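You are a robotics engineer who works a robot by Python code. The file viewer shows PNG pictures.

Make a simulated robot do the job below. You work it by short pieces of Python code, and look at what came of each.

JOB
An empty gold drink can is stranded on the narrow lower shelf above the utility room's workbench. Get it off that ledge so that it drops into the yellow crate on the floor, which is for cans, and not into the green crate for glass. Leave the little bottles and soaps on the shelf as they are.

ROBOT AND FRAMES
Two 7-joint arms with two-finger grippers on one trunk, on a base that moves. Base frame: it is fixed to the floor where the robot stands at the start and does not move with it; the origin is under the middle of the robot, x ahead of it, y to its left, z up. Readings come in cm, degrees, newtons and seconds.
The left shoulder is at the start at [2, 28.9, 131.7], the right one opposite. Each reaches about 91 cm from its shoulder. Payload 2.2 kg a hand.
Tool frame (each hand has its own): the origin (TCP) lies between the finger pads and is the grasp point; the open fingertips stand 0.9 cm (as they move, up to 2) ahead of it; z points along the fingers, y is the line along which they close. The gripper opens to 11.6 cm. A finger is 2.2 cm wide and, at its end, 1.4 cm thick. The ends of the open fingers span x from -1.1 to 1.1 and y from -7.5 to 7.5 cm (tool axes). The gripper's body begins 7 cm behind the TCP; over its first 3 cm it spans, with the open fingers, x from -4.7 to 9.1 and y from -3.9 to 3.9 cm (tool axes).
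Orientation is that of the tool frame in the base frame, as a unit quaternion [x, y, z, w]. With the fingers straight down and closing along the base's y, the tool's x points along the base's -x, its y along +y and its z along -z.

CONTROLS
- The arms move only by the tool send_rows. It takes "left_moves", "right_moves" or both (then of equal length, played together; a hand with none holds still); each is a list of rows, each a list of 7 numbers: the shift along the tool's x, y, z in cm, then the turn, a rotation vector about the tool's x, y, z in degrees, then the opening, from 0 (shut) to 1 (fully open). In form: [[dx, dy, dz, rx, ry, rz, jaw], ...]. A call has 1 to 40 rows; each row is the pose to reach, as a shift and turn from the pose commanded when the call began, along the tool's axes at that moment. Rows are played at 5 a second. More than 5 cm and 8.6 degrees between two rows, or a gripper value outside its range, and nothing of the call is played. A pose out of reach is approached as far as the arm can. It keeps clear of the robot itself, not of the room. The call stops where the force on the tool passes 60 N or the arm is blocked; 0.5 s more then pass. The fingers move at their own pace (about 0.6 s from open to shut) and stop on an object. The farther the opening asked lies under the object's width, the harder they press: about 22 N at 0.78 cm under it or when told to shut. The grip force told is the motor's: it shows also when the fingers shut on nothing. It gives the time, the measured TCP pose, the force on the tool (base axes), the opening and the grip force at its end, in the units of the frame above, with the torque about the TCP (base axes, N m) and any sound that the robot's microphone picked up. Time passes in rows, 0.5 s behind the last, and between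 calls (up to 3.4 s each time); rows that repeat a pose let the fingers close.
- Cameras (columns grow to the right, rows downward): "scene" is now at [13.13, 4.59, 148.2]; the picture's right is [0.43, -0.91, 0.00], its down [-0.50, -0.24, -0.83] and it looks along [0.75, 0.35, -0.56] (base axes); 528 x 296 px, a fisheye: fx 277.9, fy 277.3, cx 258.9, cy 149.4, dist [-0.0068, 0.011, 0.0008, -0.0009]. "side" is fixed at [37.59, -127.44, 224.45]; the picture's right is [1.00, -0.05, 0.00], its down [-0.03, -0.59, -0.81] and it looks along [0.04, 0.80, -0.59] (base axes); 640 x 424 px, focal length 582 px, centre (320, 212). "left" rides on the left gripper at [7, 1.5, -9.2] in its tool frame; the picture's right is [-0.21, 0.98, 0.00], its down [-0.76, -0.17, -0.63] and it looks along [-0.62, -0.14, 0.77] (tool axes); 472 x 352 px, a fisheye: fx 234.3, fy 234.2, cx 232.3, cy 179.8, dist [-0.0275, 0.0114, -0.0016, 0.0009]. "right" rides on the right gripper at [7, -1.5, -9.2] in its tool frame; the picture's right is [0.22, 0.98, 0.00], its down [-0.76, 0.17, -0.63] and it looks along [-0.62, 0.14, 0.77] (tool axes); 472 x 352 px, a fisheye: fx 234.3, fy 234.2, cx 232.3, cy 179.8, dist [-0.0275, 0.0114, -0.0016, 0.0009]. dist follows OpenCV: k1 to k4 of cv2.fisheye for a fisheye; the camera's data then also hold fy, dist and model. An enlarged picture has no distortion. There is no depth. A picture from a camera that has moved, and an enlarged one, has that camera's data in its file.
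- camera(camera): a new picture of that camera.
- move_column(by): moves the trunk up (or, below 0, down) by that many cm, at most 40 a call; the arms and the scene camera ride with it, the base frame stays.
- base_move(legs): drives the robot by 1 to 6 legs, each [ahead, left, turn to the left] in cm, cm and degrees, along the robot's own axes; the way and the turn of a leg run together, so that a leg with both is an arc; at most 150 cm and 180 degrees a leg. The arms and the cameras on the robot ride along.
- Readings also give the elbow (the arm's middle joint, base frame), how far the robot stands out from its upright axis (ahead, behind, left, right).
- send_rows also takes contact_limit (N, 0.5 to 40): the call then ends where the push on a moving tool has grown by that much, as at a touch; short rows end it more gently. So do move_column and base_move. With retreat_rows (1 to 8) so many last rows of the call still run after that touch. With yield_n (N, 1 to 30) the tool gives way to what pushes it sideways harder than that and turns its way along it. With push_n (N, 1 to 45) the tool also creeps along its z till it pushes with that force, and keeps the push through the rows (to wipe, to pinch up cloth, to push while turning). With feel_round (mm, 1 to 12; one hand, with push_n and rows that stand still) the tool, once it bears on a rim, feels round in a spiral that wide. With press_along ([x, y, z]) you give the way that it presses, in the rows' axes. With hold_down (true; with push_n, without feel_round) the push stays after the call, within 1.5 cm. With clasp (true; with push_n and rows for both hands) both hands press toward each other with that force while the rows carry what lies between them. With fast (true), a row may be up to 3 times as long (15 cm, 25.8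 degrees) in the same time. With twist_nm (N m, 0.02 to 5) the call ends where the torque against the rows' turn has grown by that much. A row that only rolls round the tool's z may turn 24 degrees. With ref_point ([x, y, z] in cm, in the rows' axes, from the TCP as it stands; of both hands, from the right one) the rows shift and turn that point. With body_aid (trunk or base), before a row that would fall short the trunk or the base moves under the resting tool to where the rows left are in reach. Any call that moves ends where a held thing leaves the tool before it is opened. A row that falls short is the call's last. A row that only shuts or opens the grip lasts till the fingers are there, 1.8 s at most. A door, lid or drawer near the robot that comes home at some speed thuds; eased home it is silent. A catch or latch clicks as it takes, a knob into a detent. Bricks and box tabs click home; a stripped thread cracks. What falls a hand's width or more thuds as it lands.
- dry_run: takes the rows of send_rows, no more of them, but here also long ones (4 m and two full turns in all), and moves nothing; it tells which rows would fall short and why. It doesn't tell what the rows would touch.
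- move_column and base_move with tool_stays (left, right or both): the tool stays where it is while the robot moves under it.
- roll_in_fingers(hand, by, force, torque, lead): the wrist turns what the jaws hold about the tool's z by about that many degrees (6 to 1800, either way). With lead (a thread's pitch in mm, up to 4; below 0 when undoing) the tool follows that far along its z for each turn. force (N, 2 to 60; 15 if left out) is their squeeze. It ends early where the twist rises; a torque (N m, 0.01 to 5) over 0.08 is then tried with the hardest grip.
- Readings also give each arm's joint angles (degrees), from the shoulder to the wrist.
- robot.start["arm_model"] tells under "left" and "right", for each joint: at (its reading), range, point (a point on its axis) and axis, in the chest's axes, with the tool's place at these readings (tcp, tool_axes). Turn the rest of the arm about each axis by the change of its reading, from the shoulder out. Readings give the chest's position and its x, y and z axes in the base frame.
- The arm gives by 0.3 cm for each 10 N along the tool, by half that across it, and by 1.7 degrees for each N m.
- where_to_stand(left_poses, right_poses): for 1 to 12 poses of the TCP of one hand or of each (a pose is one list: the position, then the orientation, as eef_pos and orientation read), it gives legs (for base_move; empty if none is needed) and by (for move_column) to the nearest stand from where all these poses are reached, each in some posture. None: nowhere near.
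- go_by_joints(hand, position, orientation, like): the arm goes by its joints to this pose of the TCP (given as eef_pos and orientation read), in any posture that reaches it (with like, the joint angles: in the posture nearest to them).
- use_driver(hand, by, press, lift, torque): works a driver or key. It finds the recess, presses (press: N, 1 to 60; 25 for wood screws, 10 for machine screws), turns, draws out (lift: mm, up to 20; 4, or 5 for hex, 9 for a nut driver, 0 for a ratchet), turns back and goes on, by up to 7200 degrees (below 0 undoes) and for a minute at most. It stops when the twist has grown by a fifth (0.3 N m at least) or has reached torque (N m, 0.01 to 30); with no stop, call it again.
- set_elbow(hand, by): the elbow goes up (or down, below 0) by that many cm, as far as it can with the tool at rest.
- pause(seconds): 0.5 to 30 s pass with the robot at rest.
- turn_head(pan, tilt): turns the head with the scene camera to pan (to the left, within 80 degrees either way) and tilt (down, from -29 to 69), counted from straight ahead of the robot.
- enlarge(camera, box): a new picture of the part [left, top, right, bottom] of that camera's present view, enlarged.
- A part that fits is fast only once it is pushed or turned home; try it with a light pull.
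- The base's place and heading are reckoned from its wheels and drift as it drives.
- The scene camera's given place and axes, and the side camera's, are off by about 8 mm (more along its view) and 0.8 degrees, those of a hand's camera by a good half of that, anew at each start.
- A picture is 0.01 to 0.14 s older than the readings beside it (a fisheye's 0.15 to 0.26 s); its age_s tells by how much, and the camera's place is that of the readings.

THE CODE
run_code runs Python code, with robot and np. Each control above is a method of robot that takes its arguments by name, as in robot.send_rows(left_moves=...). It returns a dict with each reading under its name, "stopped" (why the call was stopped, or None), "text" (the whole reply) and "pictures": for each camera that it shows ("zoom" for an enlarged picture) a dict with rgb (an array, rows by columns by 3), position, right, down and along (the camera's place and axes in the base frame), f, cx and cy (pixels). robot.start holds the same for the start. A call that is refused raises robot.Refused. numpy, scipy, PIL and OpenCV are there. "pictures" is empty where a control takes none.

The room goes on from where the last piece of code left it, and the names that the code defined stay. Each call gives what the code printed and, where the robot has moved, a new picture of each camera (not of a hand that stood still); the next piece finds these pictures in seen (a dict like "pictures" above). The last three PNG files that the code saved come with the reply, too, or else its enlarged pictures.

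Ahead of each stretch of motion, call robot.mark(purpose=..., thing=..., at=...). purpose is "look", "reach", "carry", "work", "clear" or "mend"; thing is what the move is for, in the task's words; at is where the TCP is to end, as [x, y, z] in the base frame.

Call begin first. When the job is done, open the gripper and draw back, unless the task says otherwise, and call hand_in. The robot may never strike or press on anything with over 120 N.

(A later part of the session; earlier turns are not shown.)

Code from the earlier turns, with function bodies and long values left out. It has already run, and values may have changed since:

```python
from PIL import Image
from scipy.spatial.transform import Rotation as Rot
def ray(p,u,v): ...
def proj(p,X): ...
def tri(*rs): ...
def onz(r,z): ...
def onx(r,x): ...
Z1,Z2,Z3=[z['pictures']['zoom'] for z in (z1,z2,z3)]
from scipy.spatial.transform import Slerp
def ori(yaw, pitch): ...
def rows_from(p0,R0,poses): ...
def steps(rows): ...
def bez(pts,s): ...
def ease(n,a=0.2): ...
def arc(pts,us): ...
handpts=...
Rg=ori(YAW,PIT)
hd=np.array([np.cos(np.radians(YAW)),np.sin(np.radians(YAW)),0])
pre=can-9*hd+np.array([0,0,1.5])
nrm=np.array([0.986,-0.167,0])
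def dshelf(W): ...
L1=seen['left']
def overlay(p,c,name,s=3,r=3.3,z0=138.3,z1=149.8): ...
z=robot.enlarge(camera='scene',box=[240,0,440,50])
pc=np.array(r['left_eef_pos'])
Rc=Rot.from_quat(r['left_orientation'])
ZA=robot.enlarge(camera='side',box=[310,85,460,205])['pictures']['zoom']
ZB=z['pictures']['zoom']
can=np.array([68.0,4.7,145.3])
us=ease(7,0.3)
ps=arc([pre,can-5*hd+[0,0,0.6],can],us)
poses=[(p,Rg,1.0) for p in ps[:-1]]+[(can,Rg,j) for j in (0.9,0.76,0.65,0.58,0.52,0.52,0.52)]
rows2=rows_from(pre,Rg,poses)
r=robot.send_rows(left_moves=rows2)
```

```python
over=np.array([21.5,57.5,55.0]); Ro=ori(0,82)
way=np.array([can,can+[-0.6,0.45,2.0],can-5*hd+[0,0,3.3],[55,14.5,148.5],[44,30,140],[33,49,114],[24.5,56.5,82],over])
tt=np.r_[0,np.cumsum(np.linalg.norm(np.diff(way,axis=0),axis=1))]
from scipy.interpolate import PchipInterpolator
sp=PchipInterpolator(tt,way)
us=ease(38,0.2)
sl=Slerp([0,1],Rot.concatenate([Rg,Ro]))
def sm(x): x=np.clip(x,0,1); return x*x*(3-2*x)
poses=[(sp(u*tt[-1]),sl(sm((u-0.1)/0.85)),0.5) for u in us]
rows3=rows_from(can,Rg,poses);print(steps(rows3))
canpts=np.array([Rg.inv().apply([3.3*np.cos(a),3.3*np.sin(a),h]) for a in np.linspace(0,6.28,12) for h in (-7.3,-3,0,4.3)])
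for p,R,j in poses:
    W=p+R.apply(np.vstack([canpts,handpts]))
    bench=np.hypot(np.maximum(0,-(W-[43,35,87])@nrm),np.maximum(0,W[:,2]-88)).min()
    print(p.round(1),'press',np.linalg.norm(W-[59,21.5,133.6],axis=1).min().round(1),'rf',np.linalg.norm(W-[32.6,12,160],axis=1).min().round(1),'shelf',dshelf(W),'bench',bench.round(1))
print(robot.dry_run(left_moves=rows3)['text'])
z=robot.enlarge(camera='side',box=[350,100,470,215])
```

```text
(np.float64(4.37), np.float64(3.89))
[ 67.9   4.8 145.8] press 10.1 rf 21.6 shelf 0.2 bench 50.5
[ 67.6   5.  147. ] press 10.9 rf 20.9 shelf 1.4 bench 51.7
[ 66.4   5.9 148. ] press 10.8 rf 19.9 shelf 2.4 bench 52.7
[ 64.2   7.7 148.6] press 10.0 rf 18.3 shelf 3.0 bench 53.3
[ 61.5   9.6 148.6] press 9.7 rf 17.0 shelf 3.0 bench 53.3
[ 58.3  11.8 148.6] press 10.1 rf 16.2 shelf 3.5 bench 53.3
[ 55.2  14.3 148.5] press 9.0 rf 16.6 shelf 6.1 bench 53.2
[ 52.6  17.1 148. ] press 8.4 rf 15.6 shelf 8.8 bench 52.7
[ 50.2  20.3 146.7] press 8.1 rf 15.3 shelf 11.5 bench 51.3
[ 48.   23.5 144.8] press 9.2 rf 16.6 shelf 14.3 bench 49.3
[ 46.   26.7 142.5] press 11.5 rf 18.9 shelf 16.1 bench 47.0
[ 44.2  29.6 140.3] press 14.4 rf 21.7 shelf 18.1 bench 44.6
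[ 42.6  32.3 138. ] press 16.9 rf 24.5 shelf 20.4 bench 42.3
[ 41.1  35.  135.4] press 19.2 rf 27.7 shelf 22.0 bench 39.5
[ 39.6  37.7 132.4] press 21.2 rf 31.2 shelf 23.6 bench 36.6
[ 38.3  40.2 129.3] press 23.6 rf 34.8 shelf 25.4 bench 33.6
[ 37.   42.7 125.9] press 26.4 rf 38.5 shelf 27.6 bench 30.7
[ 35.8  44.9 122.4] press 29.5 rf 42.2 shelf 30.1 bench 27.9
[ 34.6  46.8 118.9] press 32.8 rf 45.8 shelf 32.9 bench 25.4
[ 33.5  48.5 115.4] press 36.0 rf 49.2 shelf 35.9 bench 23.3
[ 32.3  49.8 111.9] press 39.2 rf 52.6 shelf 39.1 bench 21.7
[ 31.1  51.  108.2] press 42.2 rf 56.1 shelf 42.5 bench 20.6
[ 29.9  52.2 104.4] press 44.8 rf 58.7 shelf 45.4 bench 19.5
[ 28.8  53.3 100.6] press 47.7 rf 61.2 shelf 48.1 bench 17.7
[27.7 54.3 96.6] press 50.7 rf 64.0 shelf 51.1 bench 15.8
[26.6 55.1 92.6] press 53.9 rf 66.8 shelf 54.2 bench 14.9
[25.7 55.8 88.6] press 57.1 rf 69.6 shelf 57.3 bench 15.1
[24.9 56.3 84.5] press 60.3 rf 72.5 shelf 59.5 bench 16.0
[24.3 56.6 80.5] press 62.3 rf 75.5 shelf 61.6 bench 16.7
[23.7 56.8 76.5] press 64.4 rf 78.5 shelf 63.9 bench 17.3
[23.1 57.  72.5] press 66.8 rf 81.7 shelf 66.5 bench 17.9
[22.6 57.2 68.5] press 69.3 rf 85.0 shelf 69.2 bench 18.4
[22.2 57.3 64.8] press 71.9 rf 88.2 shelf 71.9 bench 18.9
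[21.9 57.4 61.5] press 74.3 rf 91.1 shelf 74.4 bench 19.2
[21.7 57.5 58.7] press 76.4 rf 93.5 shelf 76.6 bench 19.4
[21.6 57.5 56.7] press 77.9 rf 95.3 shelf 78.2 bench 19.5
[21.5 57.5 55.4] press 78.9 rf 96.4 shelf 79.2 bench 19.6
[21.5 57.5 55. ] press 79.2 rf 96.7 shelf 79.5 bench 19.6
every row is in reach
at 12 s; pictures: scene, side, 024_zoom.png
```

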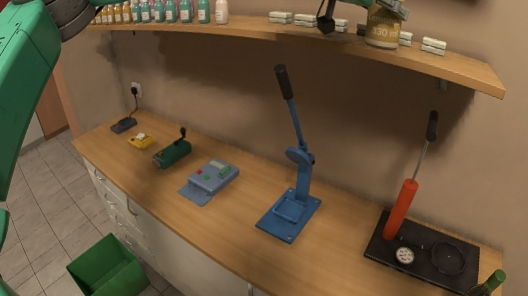

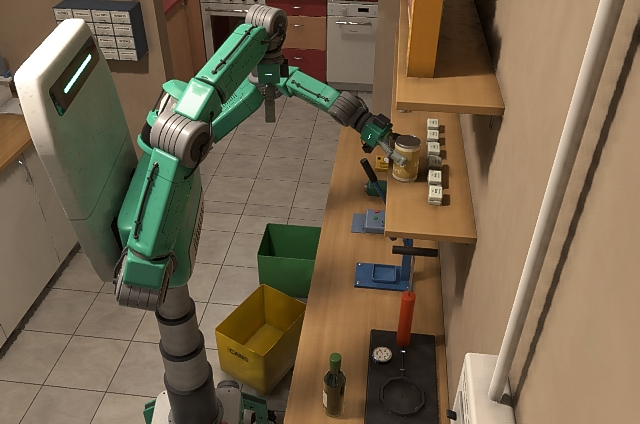

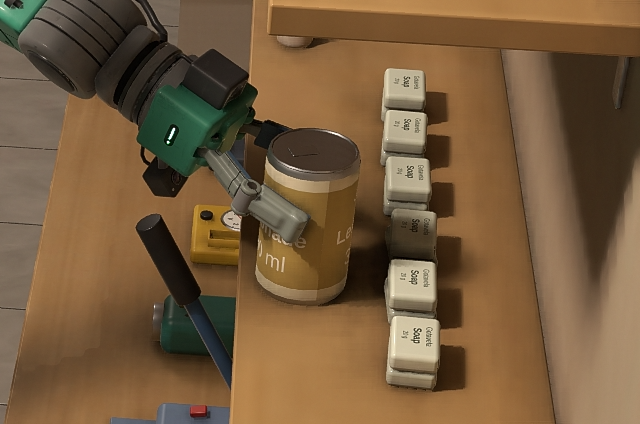

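```python
robot.mark(purpose='carry',thing='empty gold drink can to the yellow crate',at=[21.5,57.5,33.0])
r=robot.send_rows(left_moves=rows3);print(r['text'])
```

```text
t: 20.4
left_eef_pos: [21.58, 57.46, 55.15]
left_orientation: [0.001, 0.998, -0.004, 0.07]
left_wrist_force: [0.1, -0.1, -0.3]
left_torque: [0.03, -0.01, 0.0]
left_gripper_width: 6.06
left_grasp_force: 11.3
left_joint angles: [167.9, 141.2, -19.4, 56.5, -126.0, -33.1, -14.1]
left_elbow: [-1.14, 50.71, 102.69]
right_eef_pos: [32.61, 4.31, 159.97]
right_orientation: [0.0, 1.0, -0.001, 0.0]
right_wrist_force: [-0.5, -0.6, -0.3]
right_torque: [-0.02, -0.03, 0.0]
right_gripper_width: 11.45
right_grasp_force: 0.1
right_joint angles: [162.4, -10.0, 57.8, 48.9, -10.5, -112.9, 53.7]
right_elbow: [14.3, -19.71, 164.99]
left joints allow a turn about the tool's z of: [160.0, -190.0]
trunk travel left (down, up): [-46.0, 3.0]
robot x, y, heading: [-0.13, 0.06, 0.2]
stands out: [38.0, 27.6, 62.6, 35.0]
chest position: [0.22, 0.42, 131.6]
chest axes: [[1.0, 0.0, -0.0018], [0.0, 1.0, -0.0037], [0.0018, 0.0037, 1.0]]
head pan, tilt: [25.2, 33.7]
at 20 s; pictures: scene, left, side
```

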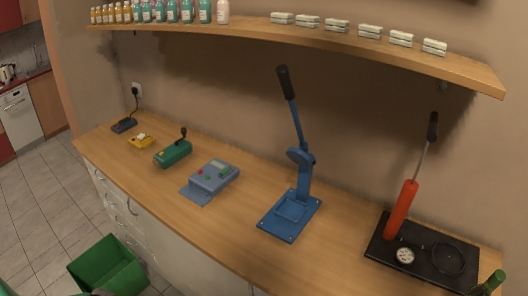

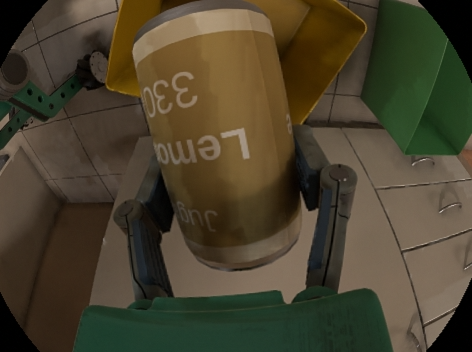

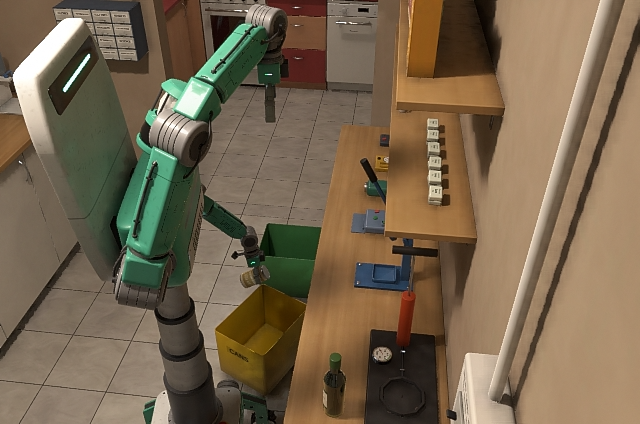

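```python
L2=seen['left'];S2=seen['side']
a=onz(ray(L2,106,88),29.3);b=onz(ray(L2,367,25),29.3);print(a,b,(a+b)/2)
print(tri(ray(L2,106,88),ray(Z2,258,302)),tri(ray(L2,367,25),ray(Z2,258,162)))
print(proj(S2,r['left_eef_pos']),proj(S2,[21.5,57.5,29.3]))
z=robot.enlarge(camera='left',box=[80,0,400,150])
```

```text
[22.26 36.16 29.3 ] [20.45 79.07 29.3 ] [21.355 57.615 29.3  ]
(array([21.69, 35.83, 28.95]), [0.66, 0.66]) (array([19.94, 77.84, 31.2 ]), [0.13, 0.13])
[262.10317044 275.74642724] [265.29339827 317.92828589]
at 20 s; pictures: 028_zoom.png
```

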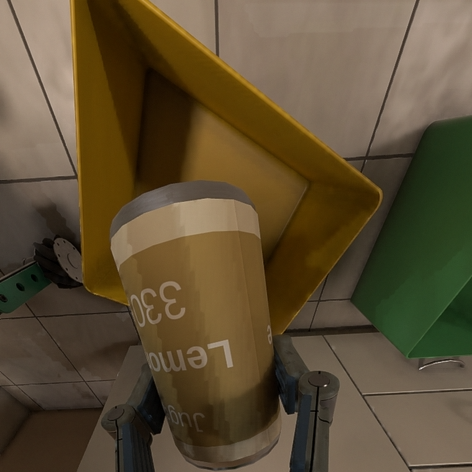

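```python
r=robot.move_column(by=-22);print(r['stopped'],r['left_eef_pos'],r['left_gripper_width'],r['left_grasp_force'])
if r['stopped'] is None and np.linalg.norm(np.array(r['left_eef_pos'][:2])-[21.4,57.6])<2:
    robot.mark(purpose='clear',thing='empty gold drink can, dropped into the yellow crate',at=[21.5,57.5,33.0])
    r=robot.send_rows(left_moves=[[0,0,0,0,0,0,1.0]]);print(r['text'])
```

```text
None [21.38, 57.42, 33.27] 6.06 11.6
t: 24.8
left_eef_pos: [21.45, 57.41, 33.3]
left_orientation: [0.001, 0.997, -0.003, 0.073]
left_wrist_force: [-0.7, -0.2, -0.7]
left_mean force: [-0.2, 0.01, -0.1]
left_torque: [0.0, 0.04, 0.01]
left_gripper_width: 11.34
left_grasp_force: 0.2
left_joint angles: [167.5, 141.4, -18.7, 56.8, -126.3, -33.0, -14.3]
left_elbow: [-1.6, 50.69, 80.82]
right_eef_pos: [32.47, 4.34, 138.0]
right_orientation: [0.0, 1.0, -0.001, 0.0]
right_wrist_force: [0.2, -0.1, 0.8]
right_mean force: [0.39, -0.14, 0.07]
right_torque: [0.0, 0.0, -0.02]
right_gripper_width: 11.45
right_grasp_force: 0.2
right_joint angles: [162.4, -10.1, 57.9, 48.7, -10.5, -112.9, 53.8]
right_elbow: [14.27, -19.84, 142.81]
left joints allow a turn about the tool's z of: [160.0, -190.0]
trunk travel left (down, up): [-24.0, 25.0]
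robot x, y, heading: [-0.13, 0.06, 0.2]
stands out: [38.0, 27.6, 64.9, 35.1]
chest position: [0.08, 0.47, 109.62]
chest axes: [[1.0, 0.0, -0.0017], [0.0, 1.0, -0.0036], [0.0017, 0.0036, 1.0]]
head pan, tilt: [25.2, 33.7]
heard: thud
at 25 s; pictures: scene, right, left, side
```

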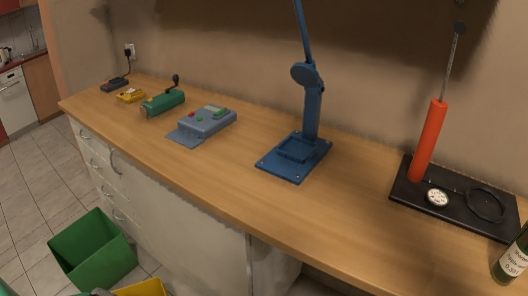

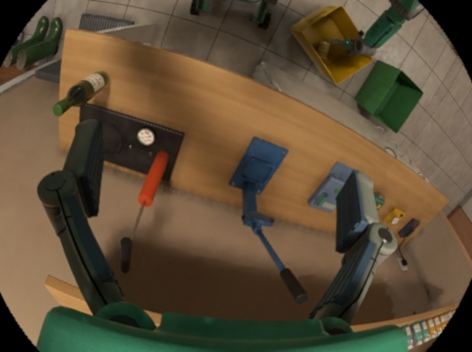

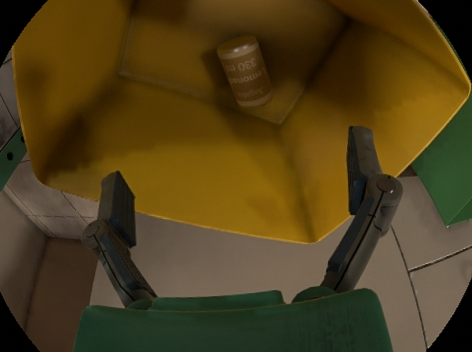

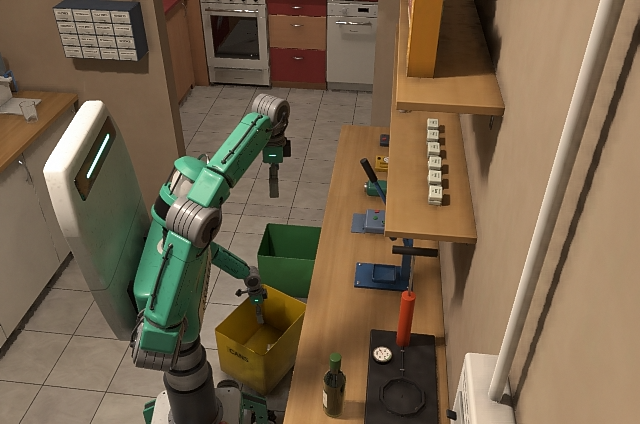

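```python
robot.mark(purpose='clear',thing='yellow crate',at=[21.5,57.5,55.0])
r=robot.move_column(by=22);print(r['stopped'],r['left_eef_pos'],r['left_gripper_width'])
z=robot.enlarge(camera='left',box=[120,0,360,130])
z=robot.enlarge(camera='side',box=[350,90,510,250])
```

```text
None [21.46, 57.46, 55.03] 11.34
at 28 s; pictures: scene, right, left, side, 033_zoom.png, 034_zoom.png
```

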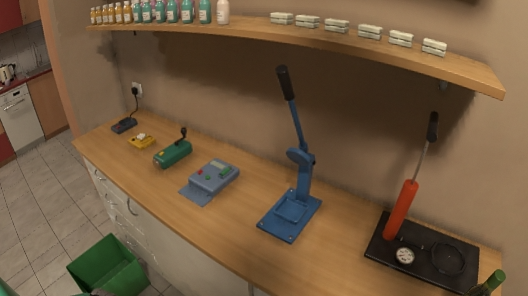

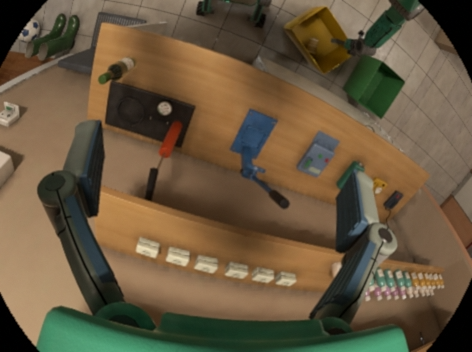

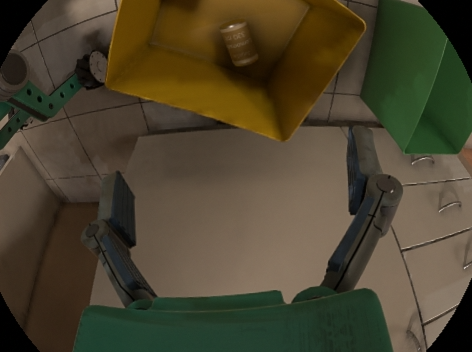

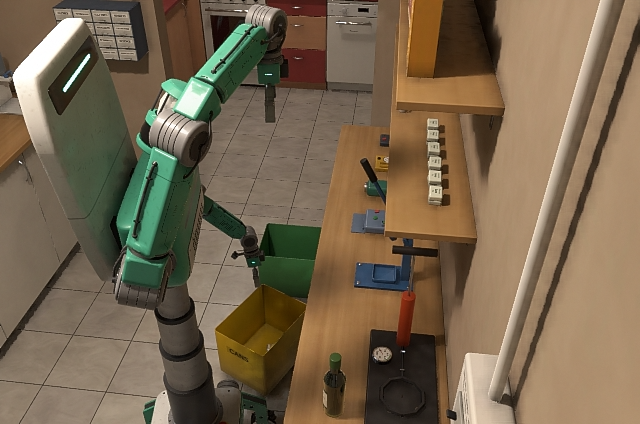

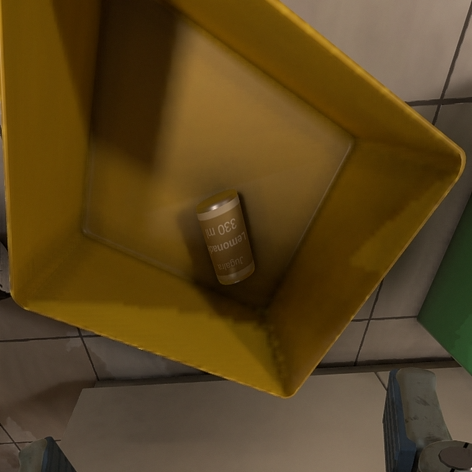

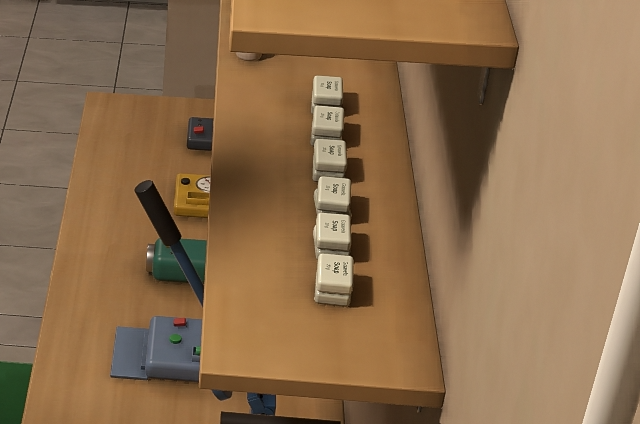

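Request:
hand_in()

```text
Handed in.
```

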